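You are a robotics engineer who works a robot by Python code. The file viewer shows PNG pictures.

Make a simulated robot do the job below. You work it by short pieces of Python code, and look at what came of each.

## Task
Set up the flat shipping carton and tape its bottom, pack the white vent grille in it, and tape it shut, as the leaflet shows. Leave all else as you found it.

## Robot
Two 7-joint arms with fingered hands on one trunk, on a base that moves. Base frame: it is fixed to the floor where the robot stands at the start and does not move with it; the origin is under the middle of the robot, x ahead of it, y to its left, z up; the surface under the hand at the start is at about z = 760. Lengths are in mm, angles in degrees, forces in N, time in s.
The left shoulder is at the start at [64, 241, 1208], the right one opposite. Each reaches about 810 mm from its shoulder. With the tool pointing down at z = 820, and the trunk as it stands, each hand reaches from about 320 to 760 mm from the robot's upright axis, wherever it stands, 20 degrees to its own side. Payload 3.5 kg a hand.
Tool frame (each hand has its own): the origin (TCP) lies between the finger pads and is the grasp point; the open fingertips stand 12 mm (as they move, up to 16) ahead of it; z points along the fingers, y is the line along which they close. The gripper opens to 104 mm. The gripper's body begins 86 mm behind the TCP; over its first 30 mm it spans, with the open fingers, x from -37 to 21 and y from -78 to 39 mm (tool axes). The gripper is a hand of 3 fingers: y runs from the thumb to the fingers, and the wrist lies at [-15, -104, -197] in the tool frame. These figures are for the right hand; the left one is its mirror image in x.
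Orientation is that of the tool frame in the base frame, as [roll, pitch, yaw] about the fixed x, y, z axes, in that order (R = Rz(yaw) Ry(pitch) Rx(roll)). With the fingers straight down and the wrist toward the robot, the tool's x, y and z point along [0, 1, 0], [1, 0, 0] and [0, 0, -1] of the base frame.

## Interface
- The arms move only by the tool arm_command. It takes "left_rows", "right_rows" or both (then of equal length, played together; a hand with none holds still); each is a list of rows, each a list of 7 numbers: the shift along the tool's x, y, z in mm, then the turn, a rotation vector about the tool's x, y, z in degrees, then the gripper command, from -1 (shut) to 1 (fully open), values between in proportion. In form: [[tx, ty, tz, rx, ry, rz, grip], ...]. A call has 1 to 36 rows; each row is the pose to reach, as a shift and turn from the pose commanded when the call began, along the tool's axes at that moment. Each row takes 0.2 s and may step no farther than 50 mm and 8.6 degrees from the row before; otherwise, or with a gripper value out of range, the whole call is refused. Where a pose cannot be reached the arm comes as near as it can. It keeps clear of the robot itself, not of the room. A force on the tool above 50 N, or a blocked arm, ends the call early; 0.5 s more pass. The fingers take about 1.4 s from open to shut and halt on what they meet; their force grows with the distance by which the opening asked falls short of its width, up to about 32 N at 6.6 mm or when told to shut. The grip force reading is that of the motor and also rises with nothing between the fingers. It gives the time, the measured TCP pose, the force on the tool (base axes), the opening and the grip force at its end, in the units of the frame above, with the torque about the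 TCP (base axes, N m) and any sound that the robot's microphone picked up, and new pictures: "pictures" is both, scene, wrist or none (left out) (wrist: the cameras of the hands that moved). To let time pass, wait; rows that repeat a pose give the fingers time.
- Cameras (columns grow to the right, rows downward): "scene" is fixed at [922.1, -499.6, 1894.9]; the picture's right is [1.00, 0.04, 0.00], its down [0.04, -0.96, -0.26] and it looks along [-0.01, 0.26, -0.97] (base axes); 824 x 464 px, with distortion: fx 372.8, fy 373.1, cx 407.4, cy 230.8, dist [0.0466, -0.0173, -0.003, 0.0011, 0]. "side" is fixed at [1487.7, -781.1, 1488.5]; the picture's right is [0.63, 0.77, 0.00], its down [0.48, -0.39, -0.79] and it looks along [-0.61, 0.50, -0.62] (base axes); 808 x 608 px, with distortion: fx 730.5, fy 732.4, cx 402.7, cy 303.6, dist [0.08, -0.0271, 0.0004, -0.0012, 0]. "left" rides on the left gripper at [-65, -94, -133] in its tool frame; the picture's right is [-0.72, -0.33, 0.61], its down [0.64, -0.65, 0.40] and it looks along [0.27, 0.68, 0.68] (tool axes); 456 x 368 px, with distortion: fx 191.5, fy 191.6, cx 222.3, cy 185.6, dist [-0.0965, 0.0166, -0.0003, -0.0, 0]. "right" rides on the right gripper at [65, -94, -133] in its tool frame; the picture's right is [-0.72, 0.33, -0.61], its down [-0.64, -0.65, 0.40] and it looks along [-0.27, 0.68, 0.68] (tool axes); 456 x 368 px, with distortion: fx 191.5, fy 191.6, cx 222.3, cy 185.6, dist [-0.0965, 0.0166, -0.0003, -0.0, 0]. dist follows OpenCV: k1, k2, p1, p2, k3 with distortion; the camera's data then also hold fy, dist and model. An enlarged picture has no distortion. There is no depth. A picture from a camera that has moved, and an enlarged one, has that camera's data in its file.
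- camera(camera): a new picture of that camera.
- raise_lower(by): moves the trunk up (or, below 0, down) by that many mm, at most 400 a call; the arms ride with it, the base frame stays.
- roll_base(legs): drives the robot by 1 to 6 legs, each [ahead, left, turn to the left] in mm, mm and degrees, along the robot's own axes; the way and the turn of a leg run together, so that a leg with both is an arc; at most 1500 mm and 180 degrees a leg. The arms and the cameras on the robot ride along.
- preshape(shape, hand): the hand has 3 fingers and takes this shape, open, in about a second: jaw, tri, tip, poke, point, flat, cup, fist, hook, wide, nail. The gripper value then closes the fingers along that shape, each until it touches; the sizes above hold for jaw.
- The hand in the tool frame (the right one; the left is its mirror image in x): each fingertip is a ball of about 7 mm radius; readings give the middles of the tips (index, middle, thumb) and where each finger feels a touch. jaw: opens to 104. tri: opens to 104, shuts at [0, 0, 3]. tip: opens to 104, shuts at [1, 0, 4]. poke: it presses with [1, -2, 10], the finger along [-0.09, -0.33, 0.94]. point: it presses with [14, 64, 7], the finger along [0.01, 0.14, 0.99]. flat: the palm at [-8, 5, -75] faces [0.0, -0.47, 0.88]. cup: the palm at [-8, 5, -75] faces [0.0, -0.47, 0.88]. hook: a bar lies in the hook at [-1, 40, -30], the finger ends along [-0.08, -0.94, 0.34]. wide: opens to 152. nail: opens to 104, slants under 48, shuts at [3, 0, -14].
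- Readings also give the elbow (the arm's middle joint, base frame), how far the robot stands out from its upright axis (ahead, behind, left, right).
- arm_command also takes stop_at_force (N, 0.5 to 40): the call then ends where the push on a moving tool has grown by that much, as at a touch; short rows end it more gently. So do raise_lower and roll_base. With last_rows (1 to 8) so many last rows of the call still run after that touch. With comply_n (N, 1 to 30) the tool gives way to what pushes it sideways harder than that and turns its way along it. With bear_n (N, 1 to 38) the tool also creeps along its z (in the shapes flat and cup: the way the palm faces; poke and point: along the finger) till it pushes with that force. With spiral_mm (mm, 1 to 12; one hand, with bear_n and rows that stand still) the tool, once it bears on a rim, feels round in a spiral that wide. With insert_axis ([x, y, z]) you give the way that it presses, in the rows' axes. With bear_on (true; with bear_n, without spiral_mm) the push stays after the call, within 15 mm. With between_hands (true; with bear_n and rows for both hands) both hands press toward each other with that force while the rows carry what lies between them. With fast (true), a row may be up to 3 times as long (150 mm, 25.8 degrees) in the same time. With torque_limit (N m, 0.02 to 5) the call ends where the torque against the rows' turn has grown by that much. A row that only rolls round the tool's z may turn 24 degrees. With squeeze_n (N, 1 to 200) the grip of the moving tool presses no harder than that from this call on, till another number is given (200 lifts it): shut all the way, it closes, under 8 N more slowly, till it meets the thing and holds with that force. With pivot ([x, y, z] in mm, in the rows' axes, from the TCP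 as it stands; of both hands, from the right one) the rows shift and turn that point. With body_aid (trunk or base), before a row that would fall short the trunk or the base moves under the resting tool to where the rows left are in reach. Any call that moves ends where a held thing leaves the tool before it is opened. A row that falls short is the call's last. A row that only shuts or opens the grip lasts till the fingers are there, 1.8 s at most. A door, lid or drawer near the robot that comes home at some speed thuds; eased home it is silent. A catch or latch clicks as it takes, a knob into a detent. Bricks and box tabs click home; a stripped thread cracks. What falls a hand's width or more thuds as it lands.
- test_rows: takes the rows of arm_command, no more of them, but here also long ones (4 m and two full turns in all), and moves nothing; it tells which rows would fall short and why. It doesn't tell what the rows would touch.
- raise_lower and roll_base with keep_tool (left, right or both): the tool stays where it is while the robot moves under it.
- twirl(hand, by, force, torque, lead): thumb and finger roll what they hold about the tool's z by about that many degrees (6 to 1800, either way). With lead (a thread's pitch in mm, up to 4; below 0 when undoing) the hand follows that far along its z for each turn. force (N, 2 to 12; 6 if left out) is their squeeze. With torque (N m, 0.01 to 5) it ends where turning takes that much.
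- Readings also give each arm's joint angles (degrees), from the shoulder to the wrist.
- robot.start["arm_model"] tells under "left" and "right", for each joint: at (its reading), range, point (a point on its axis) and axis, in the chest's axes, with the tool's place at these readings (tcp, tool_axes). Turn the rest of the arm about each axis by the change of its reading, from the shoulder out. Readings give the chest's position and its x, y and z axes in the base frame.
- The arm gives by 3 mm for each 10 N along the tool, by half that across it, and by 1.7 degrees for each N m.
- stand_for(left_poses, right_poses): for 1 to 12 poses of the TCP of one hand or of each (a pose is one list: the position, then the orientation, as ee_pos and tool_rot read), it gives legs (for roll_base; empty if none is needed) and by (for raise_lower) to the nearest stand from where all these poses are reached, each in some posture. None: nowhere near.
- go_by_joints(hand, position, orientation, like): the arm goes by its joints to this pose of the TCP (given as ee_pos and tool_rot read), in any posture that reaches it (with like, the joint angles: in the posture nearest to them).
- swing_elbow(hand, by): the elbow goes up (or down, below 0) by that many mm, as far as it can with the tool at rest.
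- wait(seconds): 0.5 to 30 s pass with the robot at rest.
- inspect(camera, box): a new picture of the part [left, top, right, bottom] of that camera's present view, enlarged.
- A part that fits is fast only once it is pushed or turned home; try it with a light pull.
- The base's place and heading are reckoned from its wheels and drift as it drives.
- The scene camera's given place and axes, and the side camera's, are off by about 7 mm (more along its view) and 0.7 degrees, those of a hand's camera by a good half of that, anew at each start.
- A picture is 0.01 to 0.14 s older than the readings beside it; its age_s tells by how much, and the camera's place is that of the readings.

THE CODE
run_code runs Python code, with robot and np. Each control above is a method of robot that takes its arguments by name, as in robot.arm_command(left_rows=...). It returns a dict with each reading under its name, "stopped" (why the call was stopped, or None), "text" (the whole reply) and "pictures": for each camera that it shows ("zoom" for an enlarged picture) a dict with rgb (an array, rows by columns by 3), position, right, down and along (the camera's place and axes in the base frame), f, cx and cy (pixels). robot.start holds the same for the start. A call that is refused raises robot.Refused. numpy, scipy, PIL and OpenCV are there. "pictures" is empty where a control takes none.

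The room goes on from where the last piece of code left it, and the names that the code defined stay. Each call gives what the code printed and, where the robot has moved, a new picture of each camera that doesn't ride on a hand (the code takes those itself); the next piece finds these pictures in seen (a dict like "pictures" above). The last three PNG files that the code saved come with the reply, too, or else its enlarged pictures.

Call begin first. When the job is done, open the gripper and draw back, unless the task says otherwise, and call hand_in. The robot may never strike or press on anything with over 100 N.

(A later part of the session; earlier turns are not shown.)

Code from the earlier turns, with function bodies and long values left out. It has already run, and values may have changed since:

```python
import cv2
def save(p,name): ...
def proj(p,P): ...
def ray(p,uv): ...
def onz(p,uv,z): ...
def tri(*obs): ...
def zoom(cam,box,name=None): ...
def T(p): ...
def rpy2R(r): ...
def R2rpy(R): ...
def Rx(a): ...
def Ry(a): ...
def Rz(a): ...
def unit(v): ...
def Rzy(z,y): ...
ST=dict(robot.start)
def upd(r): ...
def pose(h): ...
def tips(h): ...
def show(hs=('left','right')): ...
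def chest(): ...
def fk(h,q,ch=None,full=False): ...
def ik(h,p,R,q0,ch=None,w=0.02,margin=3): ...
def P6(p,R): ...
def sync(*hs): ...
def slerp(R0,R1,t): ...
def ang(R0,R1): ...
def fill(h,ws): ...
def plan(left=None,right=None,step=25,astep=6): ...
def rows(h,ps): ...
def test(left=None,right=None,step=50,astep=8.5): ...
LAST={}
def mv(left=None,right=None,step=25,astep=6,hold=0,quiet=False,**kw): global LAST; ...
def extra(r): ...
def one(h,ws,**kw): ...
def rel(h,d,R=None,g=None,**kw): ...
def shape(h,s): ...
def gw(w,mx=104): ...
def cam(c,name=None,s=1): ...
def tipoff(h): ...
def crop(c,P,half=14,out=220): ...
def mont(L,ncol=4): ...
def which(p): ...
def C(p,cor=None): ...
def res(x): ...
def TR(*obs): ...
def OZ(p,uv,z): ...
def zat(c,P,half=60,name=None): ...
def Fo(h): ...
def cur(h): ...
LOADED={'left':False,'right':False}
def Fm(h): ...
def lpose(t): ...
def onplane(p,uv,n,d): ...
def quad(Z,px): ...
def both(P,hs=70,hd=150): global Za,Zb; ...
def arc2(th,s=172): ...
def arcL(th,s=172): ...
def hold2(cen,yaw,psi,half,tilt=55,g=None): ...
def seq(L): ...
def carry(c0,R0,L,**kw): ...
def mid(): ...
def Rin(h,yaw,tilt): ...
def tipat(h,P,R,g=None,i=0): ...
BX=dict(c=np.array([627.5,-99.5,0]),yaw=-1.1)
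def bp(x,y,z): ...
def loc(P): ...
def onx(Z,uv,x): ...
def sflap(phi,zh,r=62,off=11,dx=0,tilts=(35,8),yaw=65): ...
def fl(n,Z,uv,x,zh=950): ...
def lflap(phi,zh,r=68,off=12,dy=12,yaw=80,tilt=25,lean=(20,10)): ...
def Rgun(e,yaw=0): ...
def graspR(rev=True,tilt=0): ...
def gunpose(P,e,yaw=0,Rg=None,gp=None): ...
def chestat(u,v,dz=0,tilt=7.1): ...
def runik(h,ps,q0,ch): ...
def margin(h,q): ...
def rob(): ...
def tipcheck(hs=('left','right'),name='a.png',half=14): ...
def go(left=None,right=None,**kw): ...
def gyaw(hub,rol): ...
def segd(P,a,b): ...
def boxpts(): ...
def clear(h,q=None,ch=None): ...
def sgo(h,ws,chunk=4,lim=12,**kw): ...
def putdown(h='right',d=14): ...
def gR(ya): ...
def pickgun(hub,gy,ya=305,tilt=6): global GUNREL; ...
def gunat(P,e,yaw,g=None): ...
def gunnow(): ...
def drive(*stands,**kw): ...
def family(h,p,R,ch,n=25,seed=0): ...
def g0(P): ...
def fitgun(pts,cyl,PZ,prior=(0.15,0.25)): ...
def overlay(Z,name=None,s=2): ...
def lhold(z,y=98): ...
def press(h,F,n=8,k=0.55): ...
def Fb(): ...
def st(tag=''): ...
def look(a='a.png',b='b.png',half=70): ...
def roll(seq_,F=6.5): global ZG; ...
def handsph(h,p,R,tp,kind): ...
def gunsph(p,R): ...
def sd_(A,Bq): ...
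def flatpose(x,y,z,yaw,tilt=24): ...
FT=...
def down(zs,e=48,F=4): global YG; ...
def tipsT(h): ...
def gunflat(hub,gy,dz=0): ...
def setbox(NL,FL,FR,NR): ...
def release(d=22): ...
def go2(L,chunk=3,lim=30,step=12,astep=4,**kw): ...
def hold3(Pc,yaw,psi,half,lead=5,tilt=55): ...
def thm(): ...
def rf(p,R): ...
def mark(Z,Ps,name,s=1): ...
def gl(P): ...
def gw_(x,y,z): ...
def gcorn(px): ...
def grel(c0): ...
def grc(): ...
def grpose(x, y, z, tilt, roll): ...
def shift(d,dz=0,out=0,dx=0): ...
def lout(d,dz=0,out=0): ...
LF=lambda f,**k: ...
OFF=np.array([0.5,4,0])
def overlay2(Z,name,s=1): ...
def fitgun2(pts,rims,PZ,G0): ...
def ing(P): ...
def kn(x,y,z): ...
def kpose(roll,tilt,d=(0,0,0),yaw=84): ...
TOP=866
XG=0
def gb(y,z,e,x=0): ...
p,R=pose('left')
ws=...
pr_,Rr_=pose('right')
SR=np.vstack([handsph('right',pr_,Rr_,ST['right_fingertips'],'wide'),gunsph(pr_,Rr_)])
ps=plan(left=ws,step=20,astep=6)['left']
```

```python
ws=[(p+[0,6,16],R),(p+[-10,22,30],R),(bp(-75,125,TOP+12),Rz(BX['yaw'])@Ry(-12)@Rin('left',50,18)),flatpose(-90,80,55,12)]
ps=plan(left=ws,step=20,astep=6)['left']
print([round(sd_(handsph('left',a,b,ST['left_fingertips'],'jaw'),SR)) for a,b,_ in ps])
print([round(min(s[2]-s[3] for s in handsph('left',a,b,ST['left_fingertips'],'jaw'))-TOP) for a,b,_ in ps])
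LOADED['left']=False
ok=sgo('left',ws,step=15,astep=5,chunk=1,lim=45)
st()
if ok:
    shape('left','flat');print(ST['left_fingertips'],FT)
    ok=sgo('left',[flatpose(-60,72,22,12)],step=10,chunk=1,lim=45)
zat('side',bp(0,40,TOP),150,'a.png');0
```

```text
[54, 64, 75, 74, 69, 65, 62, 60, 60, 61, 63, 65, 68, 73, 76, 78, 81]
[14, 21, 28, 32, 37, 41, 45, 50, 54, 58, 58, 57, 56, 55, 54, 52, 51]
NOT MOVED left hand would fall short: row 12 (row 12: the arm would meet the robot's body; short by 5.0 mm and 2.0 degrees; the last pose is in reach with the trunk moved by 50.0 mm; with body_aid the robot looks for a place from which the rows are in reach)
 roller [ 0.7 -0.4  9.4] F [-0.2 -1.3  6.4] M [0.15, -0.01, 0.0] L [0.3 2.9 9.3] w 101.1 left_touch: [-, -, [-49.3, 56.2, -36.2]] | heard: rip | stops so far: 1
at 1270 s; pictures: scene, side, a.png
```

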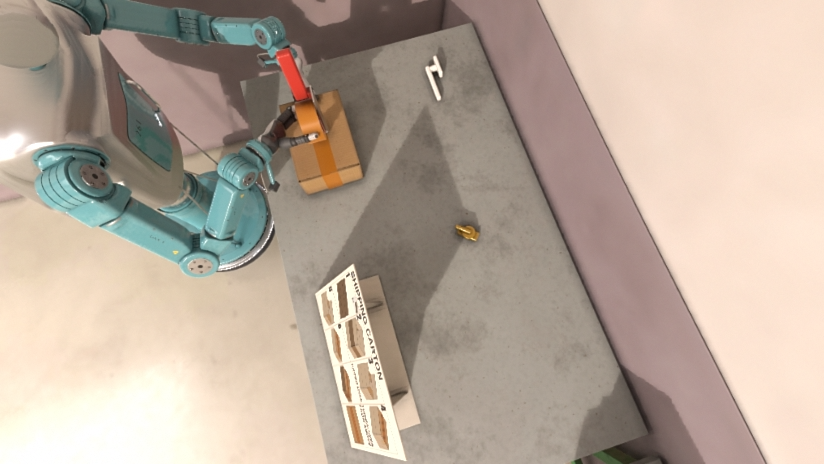

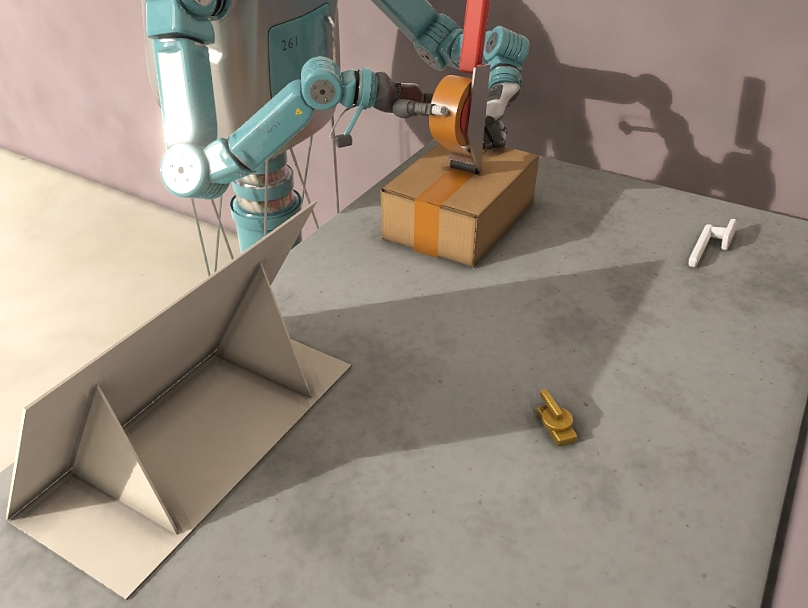

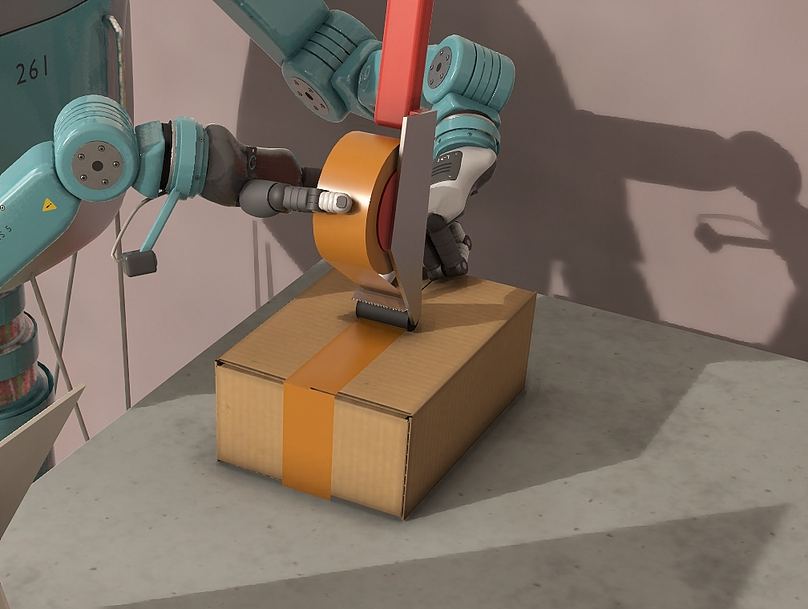

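```python
base=ws[:3]
for x,y,yw in [(-62,75,12),(-62,80,18),(-58,80,24),(-55,85,30)]:
    t=test(left=base+[flatpose(x,y,58,yw),flatpose(x,y,-5,yw)]).split('\n')[0]
    pl,Rl,*_=flatpose(x,y,-3,yw);SL=handsph('left',pl,Rl,FT,'flat');cl=[]
    for yy,z,e in[(30,8,87),(60,8,80),(100,8,63),(128,8,52),(141,-5,48),(139,-58,48),(139,-58,66)]:
        a,b,_=gb(yy,z,e);cl.append(round(sd_(np.vstack([handsph('right',a,b,ST['right_fingertips'],'wide'),gunsph(a,b)]),SL)))
    print(x,y,yw,t[:110],cl)
```

```text
-62 75 12 every row is in reach [45, 27, 22, 38, 47, 45, 33]
-62 80 18 every row is in reach [49, 28, 20, 34, 43, 38, 24]
-58 80 24 every row is in reach [47, 24, 16, 32, 41, 33, 17]
-55 85 30 every row is in reach [49, 24, 11, 26, 36, 18, 8]
at 1270 s; pictures: scene, side
```

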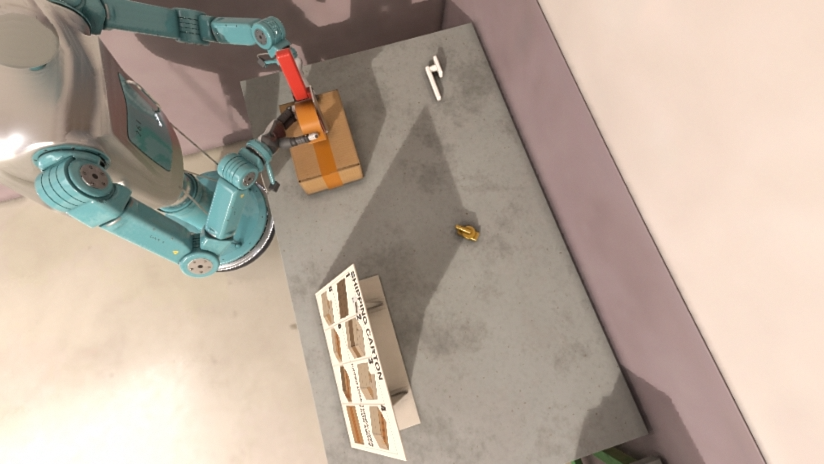

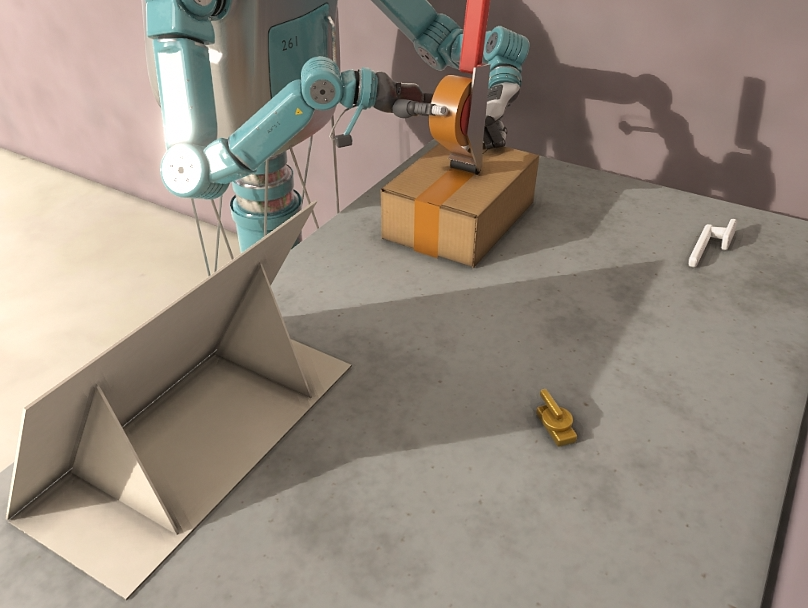

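```python
ok=sgo('left',base+[flatpose(-62,78,56,12)],step=15,astep=5,chunk=1,lim=45)
st()
if ok:
    shape('left','flat');print(ST['left_fingertips'],FT)
    go(left=flatpose(-62,75,10,12),step=5,stop_at_force=5)
    LOADED['left']=True;press('left',9);st();print(clear('left'))
    print(test(right=[gb(60,9,80),gb(128,9,52),gb(141,-5,48),gb(139,-58,48),gb(139,-58,66)]).split('\n')[0])
zat('side',bp(0,40,TOP),130,'a.png');0
```

```text
left p [481.6 -50.6 861.4] z [0.41, -0.06, -0.91] y [0.89, -0.19, 0.41] F [ 0.4  0.7 -0.3] M [-0.0, 0.02, -0.03] w 0.0 gf 31.8 q [24, 6, -56, 130, -28, -86, 37] elb [210.0, 201.0, 838.0]
  clear {'leaf': 604, 'box': 208, 'wall': 176, 'table': 999} stops so far: 1
 roller [ 0.7  0.7 10.9] F [-0.2 -1.3  6.4] M [0.25, 0.09, 0.01] L [0.3 2.9 9.3] w 101.4 stops so far: 1
[[-10.5, 93.0, -20.6], [10.8, 97.4, -12.3], [-40.8, 55.9, -47.5]] [[-12.7  91.9 -18.6]
 [ 10.7 102.2 -14.6]
 [-41.5  54.9 -44.5]]
   stops so far: 1
left p [484.5 -50.2 820.3] z [0.4, -0.08, -0.91] y [0.89, -0.19, 0.41] F [ 0.3 -0.7 -0.3] M [-0.01, -0.02, 0.02] w 95.9 gf 0.0 q [22, 9, -56, 125, -28, -78, 42] elb [195.0, 217.0, 834.0]
left [484.5 -50.2 820.3] [0.3 2.9 9.3]
 roller [ 0.7  0.7 10.9] F [-0.2 -1.3  6.4] M [0.28, 0.04, -0.01] L [0.3 2.9 9.3] w 101.4 stops so far: 1
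{'leaf': 597, 'box': 187, 'wall': 160, 'table': 999}
every row is in reach
at 1287 s; pictures: scene, side, a.png
```

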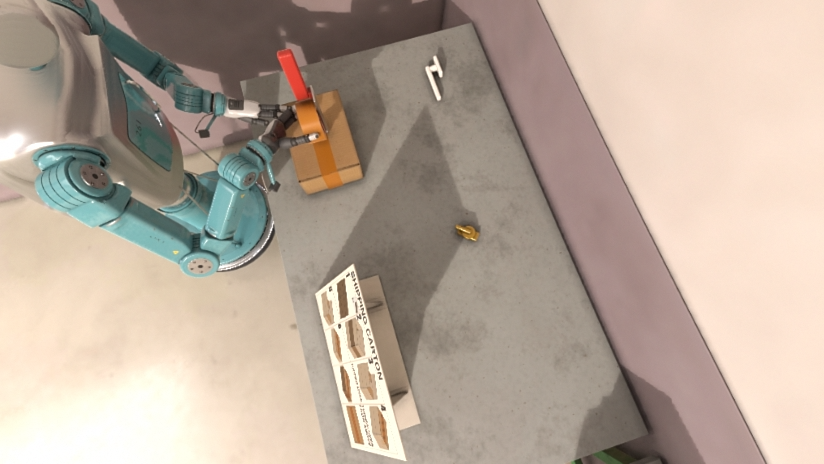

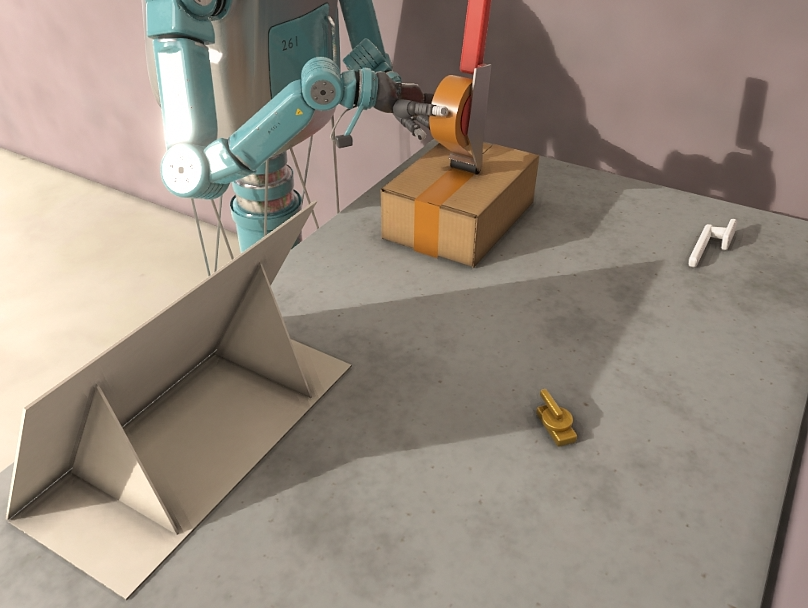

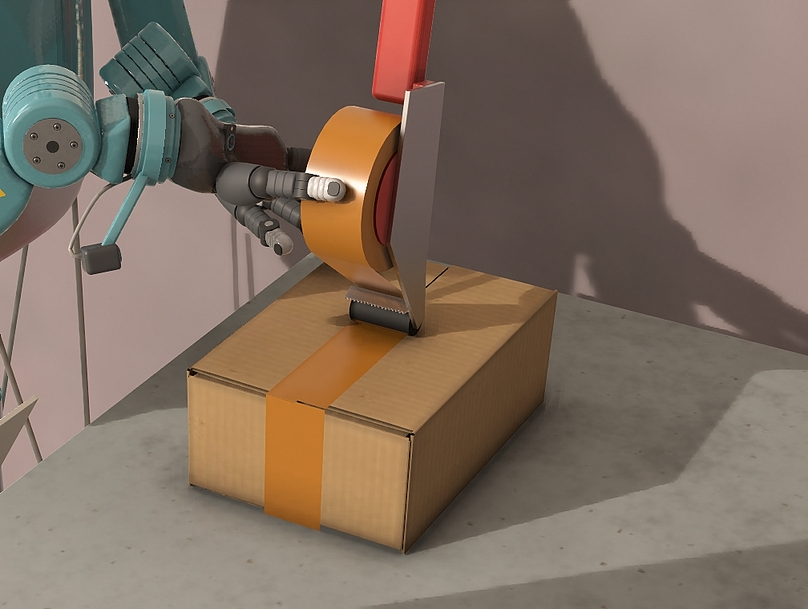

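```python
mv(left=(None,),hold=3,quiet=True);print(Fm('left'))
press('left',10,n=10);st()
ok=roll([(15,91),(30,87),(45,84),(60,80),(75,74),(88,69),(101,63),(113,58),(123,53)])
look()
```

```text
[ 0.1 -0.2 -0.1]
left [484.9 -51.5 804.9] [ 0.6 -0.5  9. ]
 roller [ 0.3  0.7 10.9] F [0.4 0.1 6.7] M [0.24, 0.03, -0.02] L [ 0.6 -0.5  9. ] w 101.4 left_touch: [[-12.7, 93.7, -21.7], [10.4, 103.8, -16.5], -] | stops so far: 1
(15, 91, np.float64(8.0)) roller [ 2.9 14.6 10.7] F [ 0.1 -1.1  7.7] M [0.13, 0.02, -0.04] L [ 1.8 -0.8 10.2] w 101.5 left_touch: [[-11.5, 93.9, -20.7], [10.7, 104.3, -15.0], -] | stops so far: 1
(30, 87, np.float64(8.5)) roller [ 1.8 29.   9.2] F [-0.5 -0.7  7.4] M [0.02, 0.1, -0.01] L [ 2.1 -0.7 10.4] w 101.6 left_touch: [[-11.1, 94.1, -20.0], [11.3, 103.2, -15.1], -] | heard: rip | stops so far: 1
(45, 84, np.float64(8.9)) roller [ 2.1 44.6 11.1] F [-0.4 -0.5  4.2] M [-0.03, -0.01, 0.0] L [ 1.3 -0.7  9.8] w 101.6 left_touch: [[-12.4, 93.1, -19.6], [11.6, 104.6, -14.8], -] | heard: rip | stops so far: 1
(60, 80, np.float64(7.9)) roller [ 2.6 60.1  9.5] F [-0.2 -1.4  8.1] M [-0.11, 0.03, -0.01] L [ 1.3 -0.1  9.9] w 101.6 left_touch: [[-12.3, 94.6, -20.6], [11.1, 104.0, -15.2], -] | stops so far: 1
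(75, 74, np.float64(8.6)) roller [ 2.  72.1 11.5] F [-0.1 -0.9  8.5] M [-0.21, 0.05, 0.0] L [-0.4  0.2  8.2] w 101.7 left_touch: [[-12.1, 95.1, -21.1], [11.9, 103.7, -17.3], -] | heard: rip | stops so far: 1
(88, 69, np.float64(9.4)) roller [ 2.3 87.5  9.7] F [ 0.2 -1.   7. ] M [-0.24, 0.05, 0.0] L [-0.  -0.2 10.1] w 101.7 left_touch: [[-12.6, 94.2, -19.9], [11.3, 104.1, -14.6], -] | stops so far: 1
(101, 63, np.float64(9.6)) roller [ 1.7 97.3 10.3] F [-0.1 -1.3  8.1] M [-0.4, 0.04, 0.02] L [ 0.5 -0.5 10.2] w 101.7 left_touch: [[-12.8, 93.7, -20.1], [11.3, 104.5, -14.7], -] | heard: rip | stops so far: 1
(113, 58, np.float64(10.2)) roller [  2.3 111.   11.3] F [-0.1 -0.3  3.2] M [-0.21, 0.0, -0.02] L [-1.6  0.   9.4] w 101.4 left_touch: [[-13.0, 94.6, -20.1], [11.1, 104.1, -15.3], -] | heard: rip | stops so far: 1
(123, 53, np.float64(9.0)) roller [  2.1 122.3   9.6] F [-0.3 -0.7  6.6] M [-0.45, 0.04, 0.01] L [-0.8 -0.2  9.8] w 101.4 left_touch: [[-11.5, 93.6, -19.8], [11.5, 104.4, -15.4], -] | stops so far: 1
at 1320 s; pictures: scene, side, a.png, b.png
```

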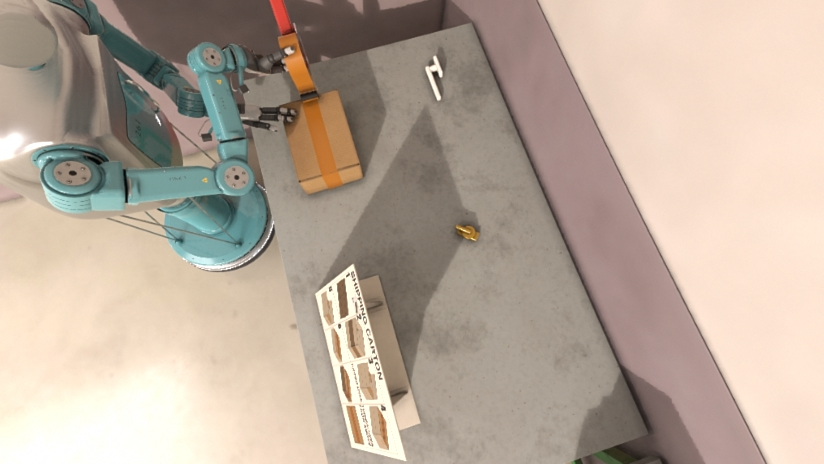

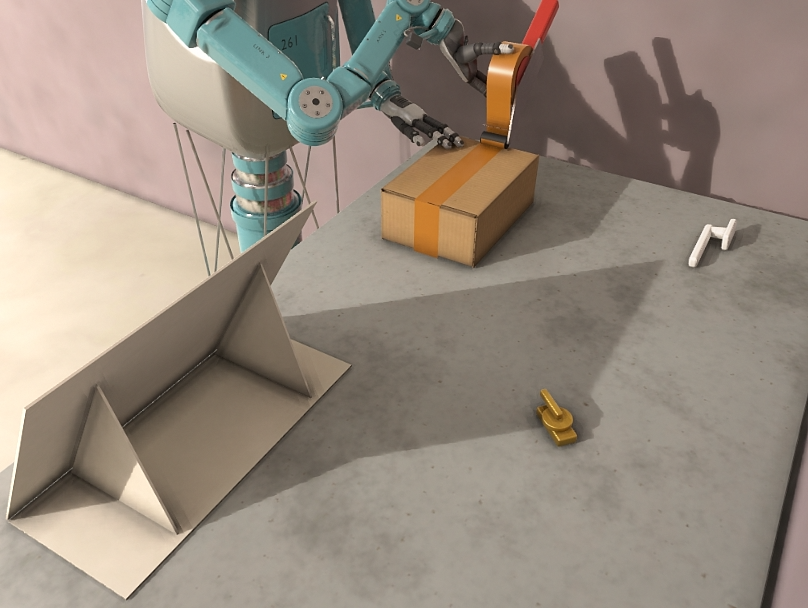

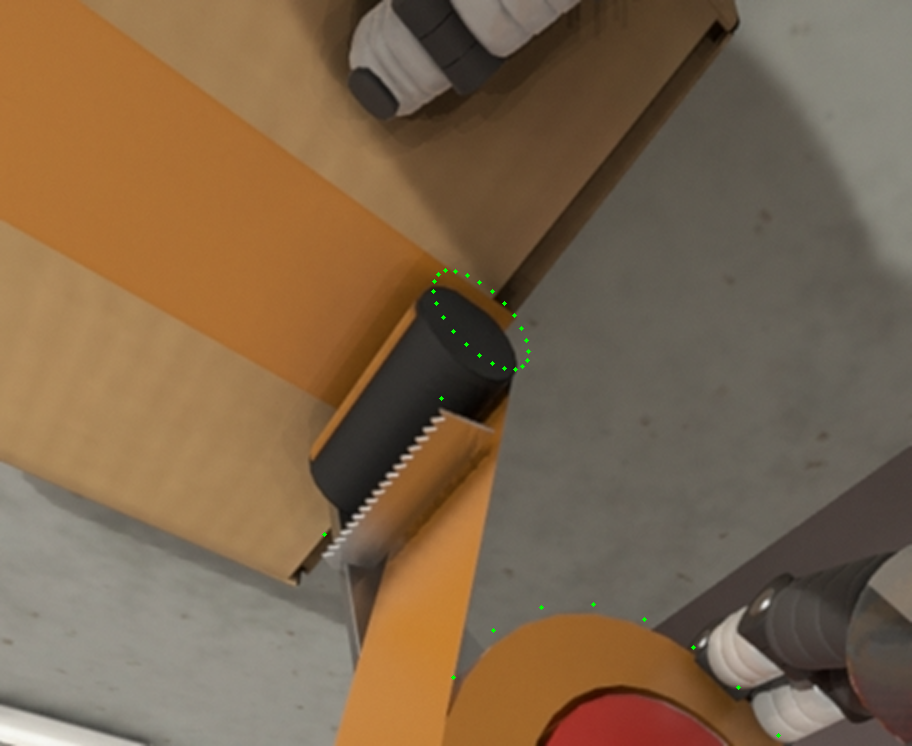

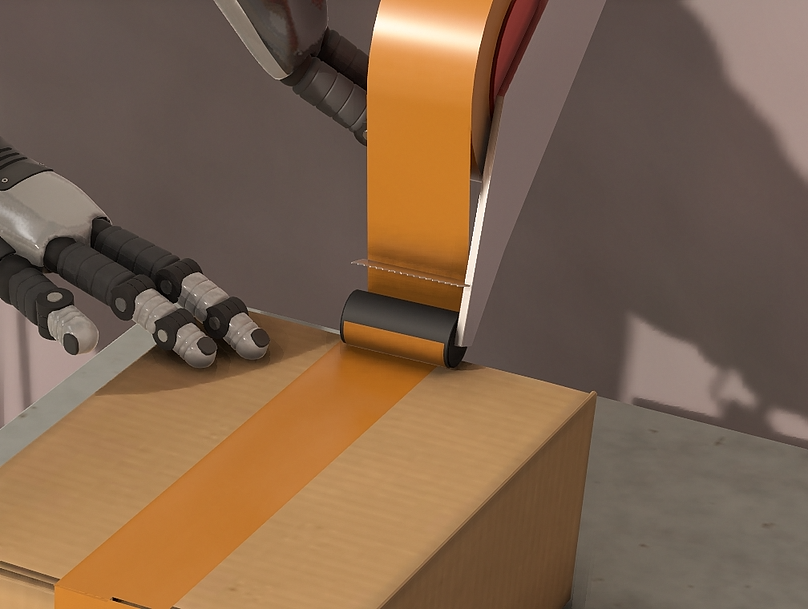

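```python
for y,z,e,gyw in [(129,8.5,51,1),(134,7,50,1.4),(138.5,3.5,49,1.8),(141,-1,48,2),(141.5,-7,48,2)]:
    GYAW=gyw
    go(right=gb(y,z,e,XG),step=2.5,astep=1.5,hold=3,quiet=True,stop_at_force=10)
    print((y,z,e),loc(gunnow()[0])-[0,0,TOP],Fb(),LAST['stopped'])
    if LAST['stopped']:break
if not LAST['stopped']:
    YG=141.5-np.clip((4-Fb()[1])*0.5,-1.2,1.5)
    down([-9,-13,-19,-27,-35,-43,-50,-57])
look()
```

```text
(129, 8.5, 51) [  2.1 124.8  11.1] [-0.1 -0.4  7.8] None
(134, 7, 50) [  2.5 134.3   7.7] [0.1 2.8 3.6] None
(138.5, 3.5, 49) [  2.1 137.7   4. ] [-0.6  2.2  3.2] None
(141, -1, 48) [  3.3 141.2  -0.3] [-0.3  3.8  2.4] None
(141.5, -7, 48) [  2.4 141.7  -8.5] [-0.4  2.7  0.2] None
(np.float64(140.9), -9, 48) roller [  0.2 141.  -11. ] F [-0.1  3.3  0.4] M [0.34, 0.01, -0.03] L [-1.1  0.2  9.7] w 101.4 left_touch: [[-11.2, 96.1, -20.2], [10.6, 104.8, -15.2], -] | stops so far: 1
(np.float64(140.5), -13, 48) roller [  1.6 142.2 -15.2] F [-0.4  3.8  0.1] M [0.42, 0.06, -0.04] L [-0.6 -0.1 10.6] w 101.0 left_touch: [[-11.8, 93.6, -21.0], [11.6, 104.1, -15.4], -] | stops so far: 1
(np.float64(140.4), -19, 48) roller [  1.2 142.3 -21.5] F [ 0.1  3.9 -0.1] M [0.43, 0.04, -0.03] L [-0.4  0.  10.1] w 101.0 left_touch: [[-11.9, 94.3, -19.5], [10.9, 103.5, -14.3], -] | heard: rip | stops so far: 1
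(np.float64(140.3), -27, 48) roller [  0.6 141.3 -28.4] F [-0.4  5.1  0.5] M [0.47, 0.01, -0.01] L [-0.5 -0.3  9.8] w 101.0 left_touch: [[-12.5, 94.4, -20.5], [10.5, 103.5, -14.8], -] | stops so far: 1
(np.float64(140.9), -35, 48) roller [  2.1 143.3 -37.4] F [-0.1  3.5  0.1] M [0.35, -0.02, -0.06] L [ 0.4 -0.6 10.2] w 101.4 left_touch: [[-10.7, 93.8, -20.0], [10.8, 103.0, -15.5], -] | stops so far: 1
(np.float64(140.7), -43, 48) roller [  1.8 142.  -44.7] F [-0.   4.   0.3] M [0.38, 0.02, -0.03] L [-0.4 -0.4 10.9] w 101.4 left_touch: [[-10.9, 92.6, -19.1], [11.0, 102.8, -14.4], -] | heard: rip | stops so far: 1
(np.float64(140.7), -50, 48) roller [  0.5 142.5 -52.9] F [-0.3  3.4  0.5] M [0.29, 0.04, 0.01] L [-2.2  0.5  8.7] w 101.4 left_touch: [[-11.7, 94.6, -21.3], [10.6, 104.1, -16.6], -] | stops so far: 1
(np.float64(140.4), -57, 48) roller [  2.2 142.4 -58.8] F [-0.3  3.2  0.7] M [0.3, 0.05, -0.03] L [-1.9  0.2  9.9] w 101.4 left_touch: [[-12.3, 94.3, -19.7], [11.3, 103.9, -15.1], -] | stops so far: 1
at 1341 s; pictures: scene, side, a.png, b.png
```

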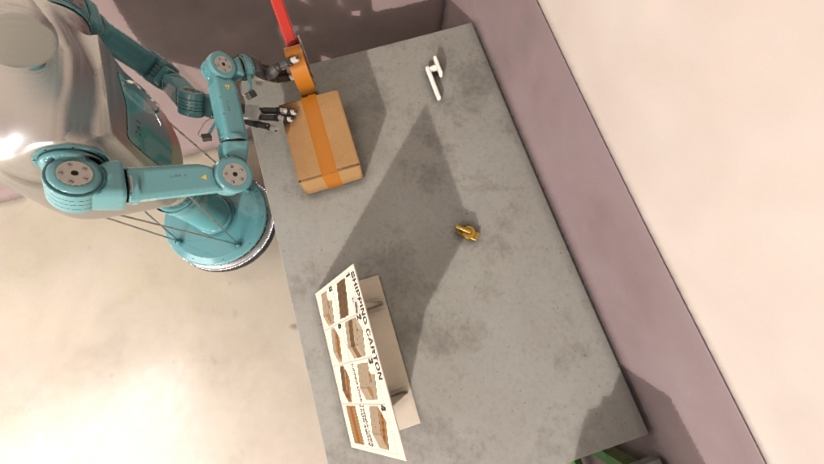

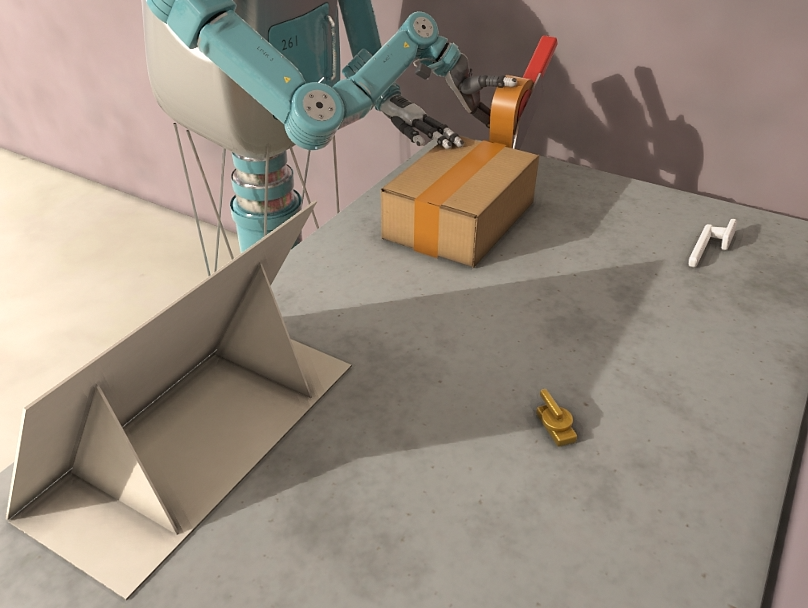

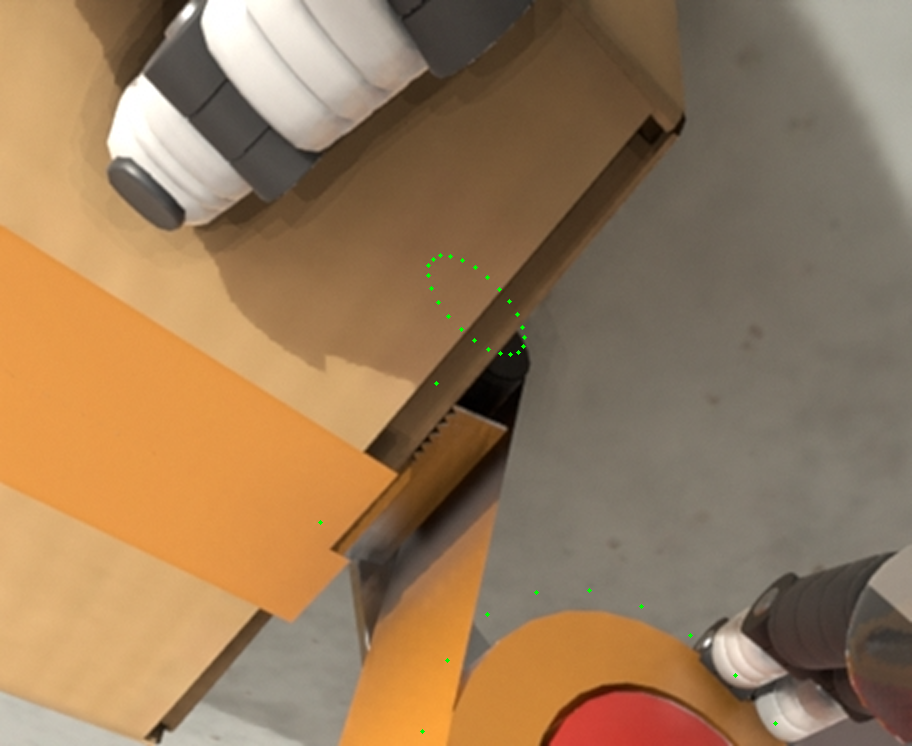

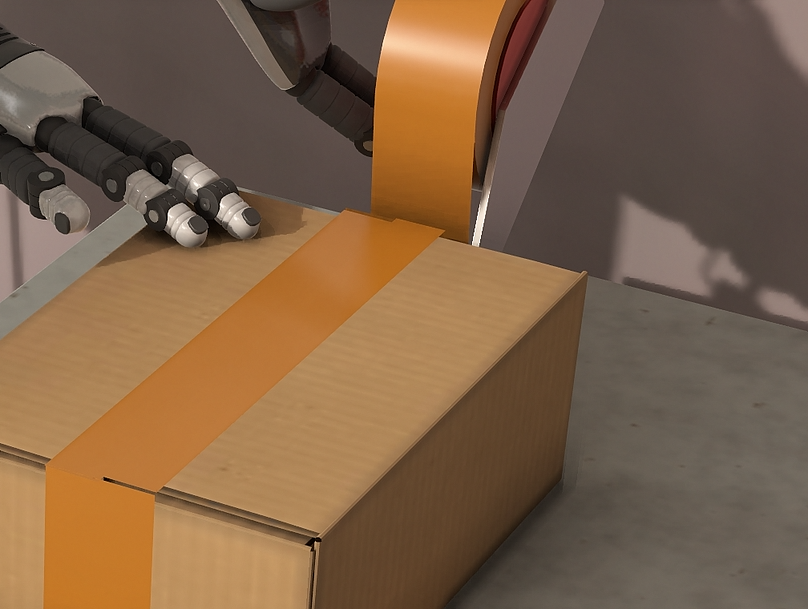

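```python
down([-62],F=3.5)
for e in (53,58,62,65,67,69):
    go(right=gb(YG,-62,e,XG),step=3.5,astep=1.5,hold=3,quiet=True,stop_at_force=8)
    st((round(YG,1),e))
    if LAST['stopped'] or 'snap' in extra(LAST):break
if 'snap' in extra(LAST):
    go(right=gb(154,-62,e,XG),step=4,hold=2,quiet=True,stop_at_force=8);st()
    go(right=[gb(168,-58,55,XG),gb(190,-48,42,XG),gb(220,-42,35,XG)],step=8,astep=3,hold=2,quiet=True,stop_at_force=8);st()
    Z=zat('right',bp(0,131,TOP-40),60);save(cv2.resize(Z['rgb'],None,fx=2,fy=2,interpolation=cv2.INTER_CUBIC),'a.png');cam('right','b.png',2)
```

```text
(np.float64(140.0), -62, 48) roller [  2.2 142.3 -63.4] F [-0.3  4.3  0.8] M [0.42, 0.06, -0.03] L [-1.2 -0.4  9.9] w 101.4 left_touch: [[-11.9, 93.7, -20.8], [11.4, 103.6, -14.9], -] | heard: snap, rip | stops so far: 1
(np.float64(140.3), 53) roller [  2.4 141.7 -64.3] F [-0.3  3.4  0.1] M [0.41, 0.06, -0.04] L [-1.1  0.1  9.8] w 101.4 left_touch: [[-12.3, 94.1, -20.7], [10.5, 104.1, -14.5], -] | heard: rip | stops so far: 1
(np.float64(140.3), 58) roller [  1.5 142.  -63.9] F [-0.5  4.1  0.3] M [0.47, 0.02, -0.01] L [-1.   0.1 10. ] w 101.4 left_touch: [[-12.1, 93.9, -19.8], [10.9, 103.5, -14.4], -] | stops so far: 1
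(np.float64(140.3), 62) roller [  3.5 141.7 -63. ] F [-0.4  3.5 -0.5] M [0.36, 0.09, 0.05] L [-0.5  0.2 10. ] w 101.4 left_touch: [[-11.9, 93.5, -20.2], [10.9, 104.6, -14.9], -] | stops so far: 1
(np.float64(140.3), 65) roller [  3.2 141.4 -64.7] F [-0.3  3.6  0.3] M [0.3, 0.05, 0.0] L [-0.4 -0.3  9.9] w 101.4 left_touch: [[-12.3, 93.9, -19.9], [10.7, 103.7, -15.1], -] | heard: snap | stops so far: 1
 roller [  3.9 151.8 -62.3] F [-0.2 -0.5  0.2] M [-0.05, 0.04, -0.03] L [-1.1  0.6 10.2] w 101.4 left_touch: [[-10.3, 94.0, -19.9], [11.1, 103.7, -15.4], -] | stops so far: 1
 roller [  2.3 219.7 -41.3] F [-0.2 -0.4 -0.1] M [-0.07, -0.01, 0.04] L [-0.5  0.3 10. ] w 101.4 left_touch: [[-12.0, 94.3, -19.5], [10.5, 104.3, -15.4], -] | stops so far: 1
at 1356 s; pictures: scene, side, a.png, b.png
```

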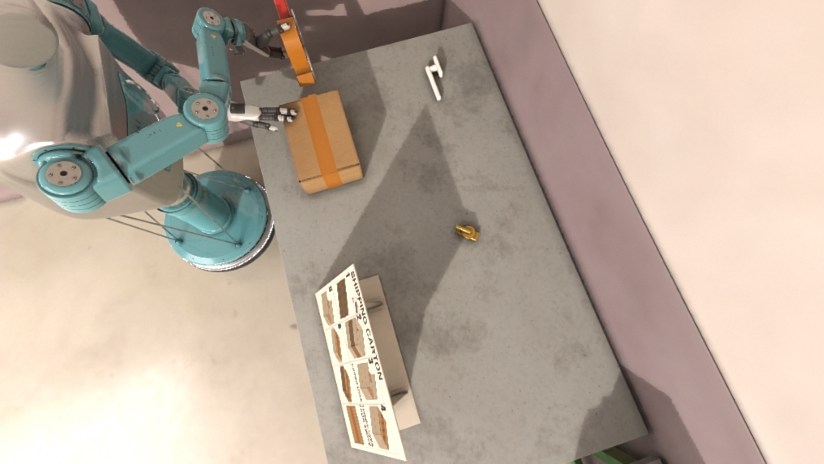

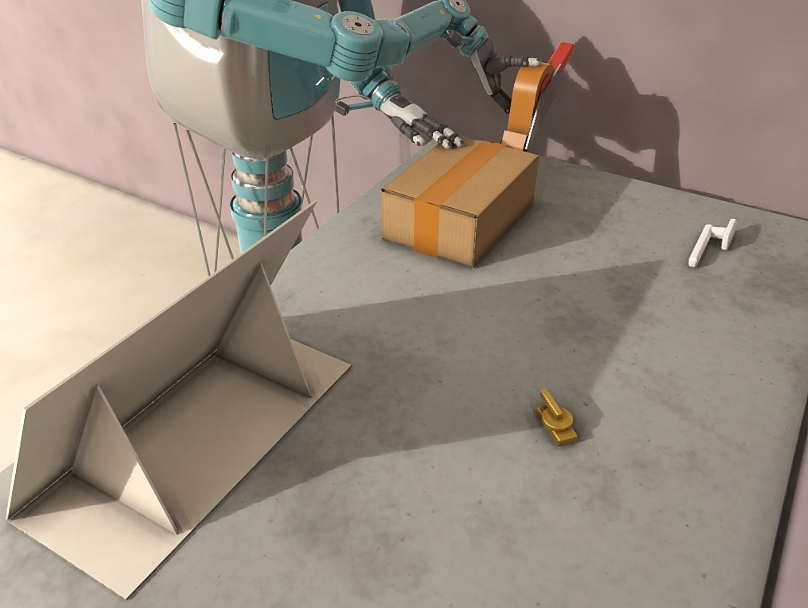

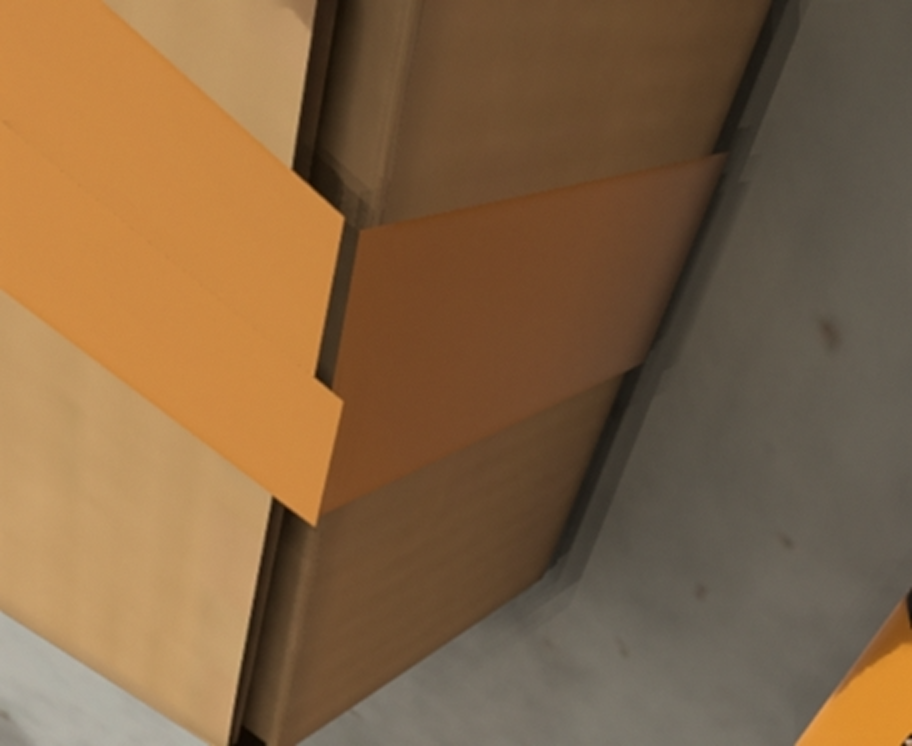

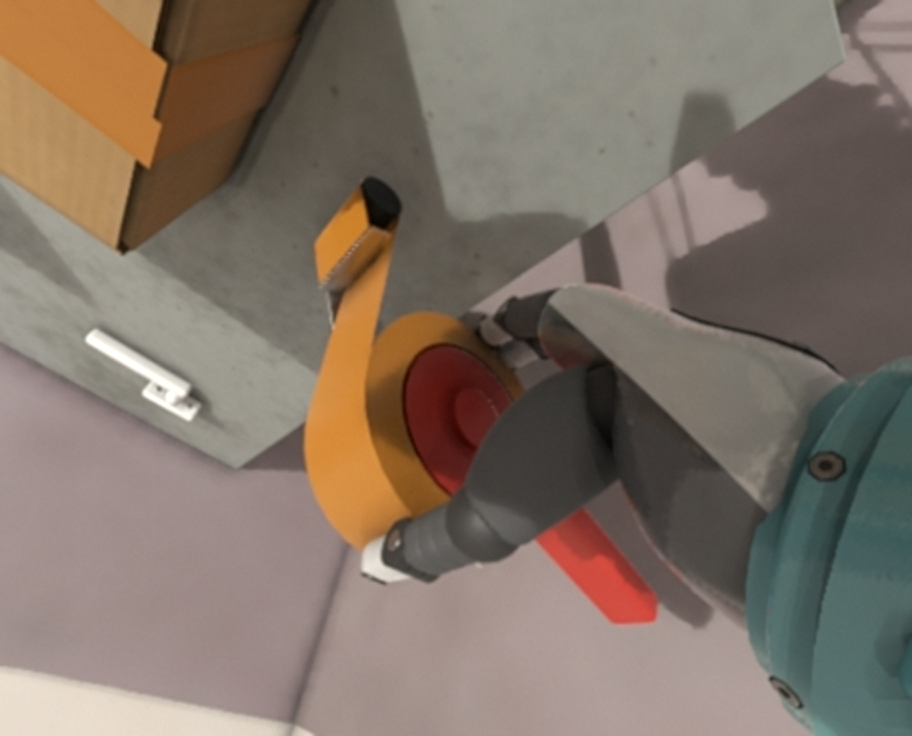

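```python
go(right=[gb(262,-45,30,XG)],step=8,astep=3,hold=2,quiet=True,stop_at_force=8);st();print(clear('right'))
def rect(Z,yw,name,xr=(-45,45),zr=(-112,8),s=6,flip=False,gain=1):
    xs=np.arange(xr[0],xr[1],1/s);zs=np.arange(zr[1],zr[0],-1/s);X,Zz=np.meshgrid(xs,zs)
    Pw=np.array([bp(0,0,TOP)])+np.c_[X.ravel(),yw+X.ravel()*np.tan(np.radians(2.2)),Zz.ravel()]@Rz(BX['yaw']).T
    uv=proj(C(Z),Pw).reshape(X.shape+(2,)).astype(np.float32)
    im=cv2.remap(Z['rgb'],uv[...,0],uv[...,1],cv2.INTER_CUBIC)
    if gain!=1:
        m=im[im.shape[0]//2-60:im.shape[0]//2+60,im.shape[1]//2-60:im.shape[1]//2+60].reshape(-1,3).mean(0);im=np.clip((im-m)*gain+128,0,255).astype(np.uint8)
    for z in range(0,-111,-10): cv2.putText(im,str(z),(0,int((zr[1]-z)*s)+4),0,0.4,(0,255,0),1)
    return im
Z=zat('right',bp(0,131,TOP-50),42);save(cv2.resize(Z['rgb'],None,fx=2,fy=2,interpolation=cv2.INTER_CUBIC),'a.png')
save(np.hstack([rect(Z,130,''),rect(Z,130,'',gain=5)]),'b.png')
Zs=zat('side',bp(0,-133,TOP-52)-OFF,50)
BX['c']-=OFF;im=np.hstack([rect(Zs,-134,''),rect(Zs,-134,'',gain=5)]);BX['c']+=OFF;save(im,'c.png')
```

```text
NOT MOVED: right hand would fall short: row 1, 2 (row 1: joint 2 at its end (1 is at the shoulder); short by 21.0 mm and 2.0 degrees; no clear posture reaches the last pose from here; it does with the base 71.0 mm ahead and 71.0 to the left; it does with the tool turned by [2.0, -1.0, 30.0] degrees about the base axes; with body_aid the robot looks for a place from which the rows are in reach)
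 roller [  2.3 219.7 -41.3] F [-0.2 -0.4 -0.1] M [-0.07, -0.01, 0.04] L [-0.5  0.3 10. ] w 101.4 left_touch: [[-12.0, 94.3, -19.5], [10.5, 104.3, -15.4], -] | stops so far: 1
{'leaf': 446, 'box': 166, 'wall': 258, 'table': 219}
at 1356 s; pictures: scene, side, a.png, b.png, c.png
```

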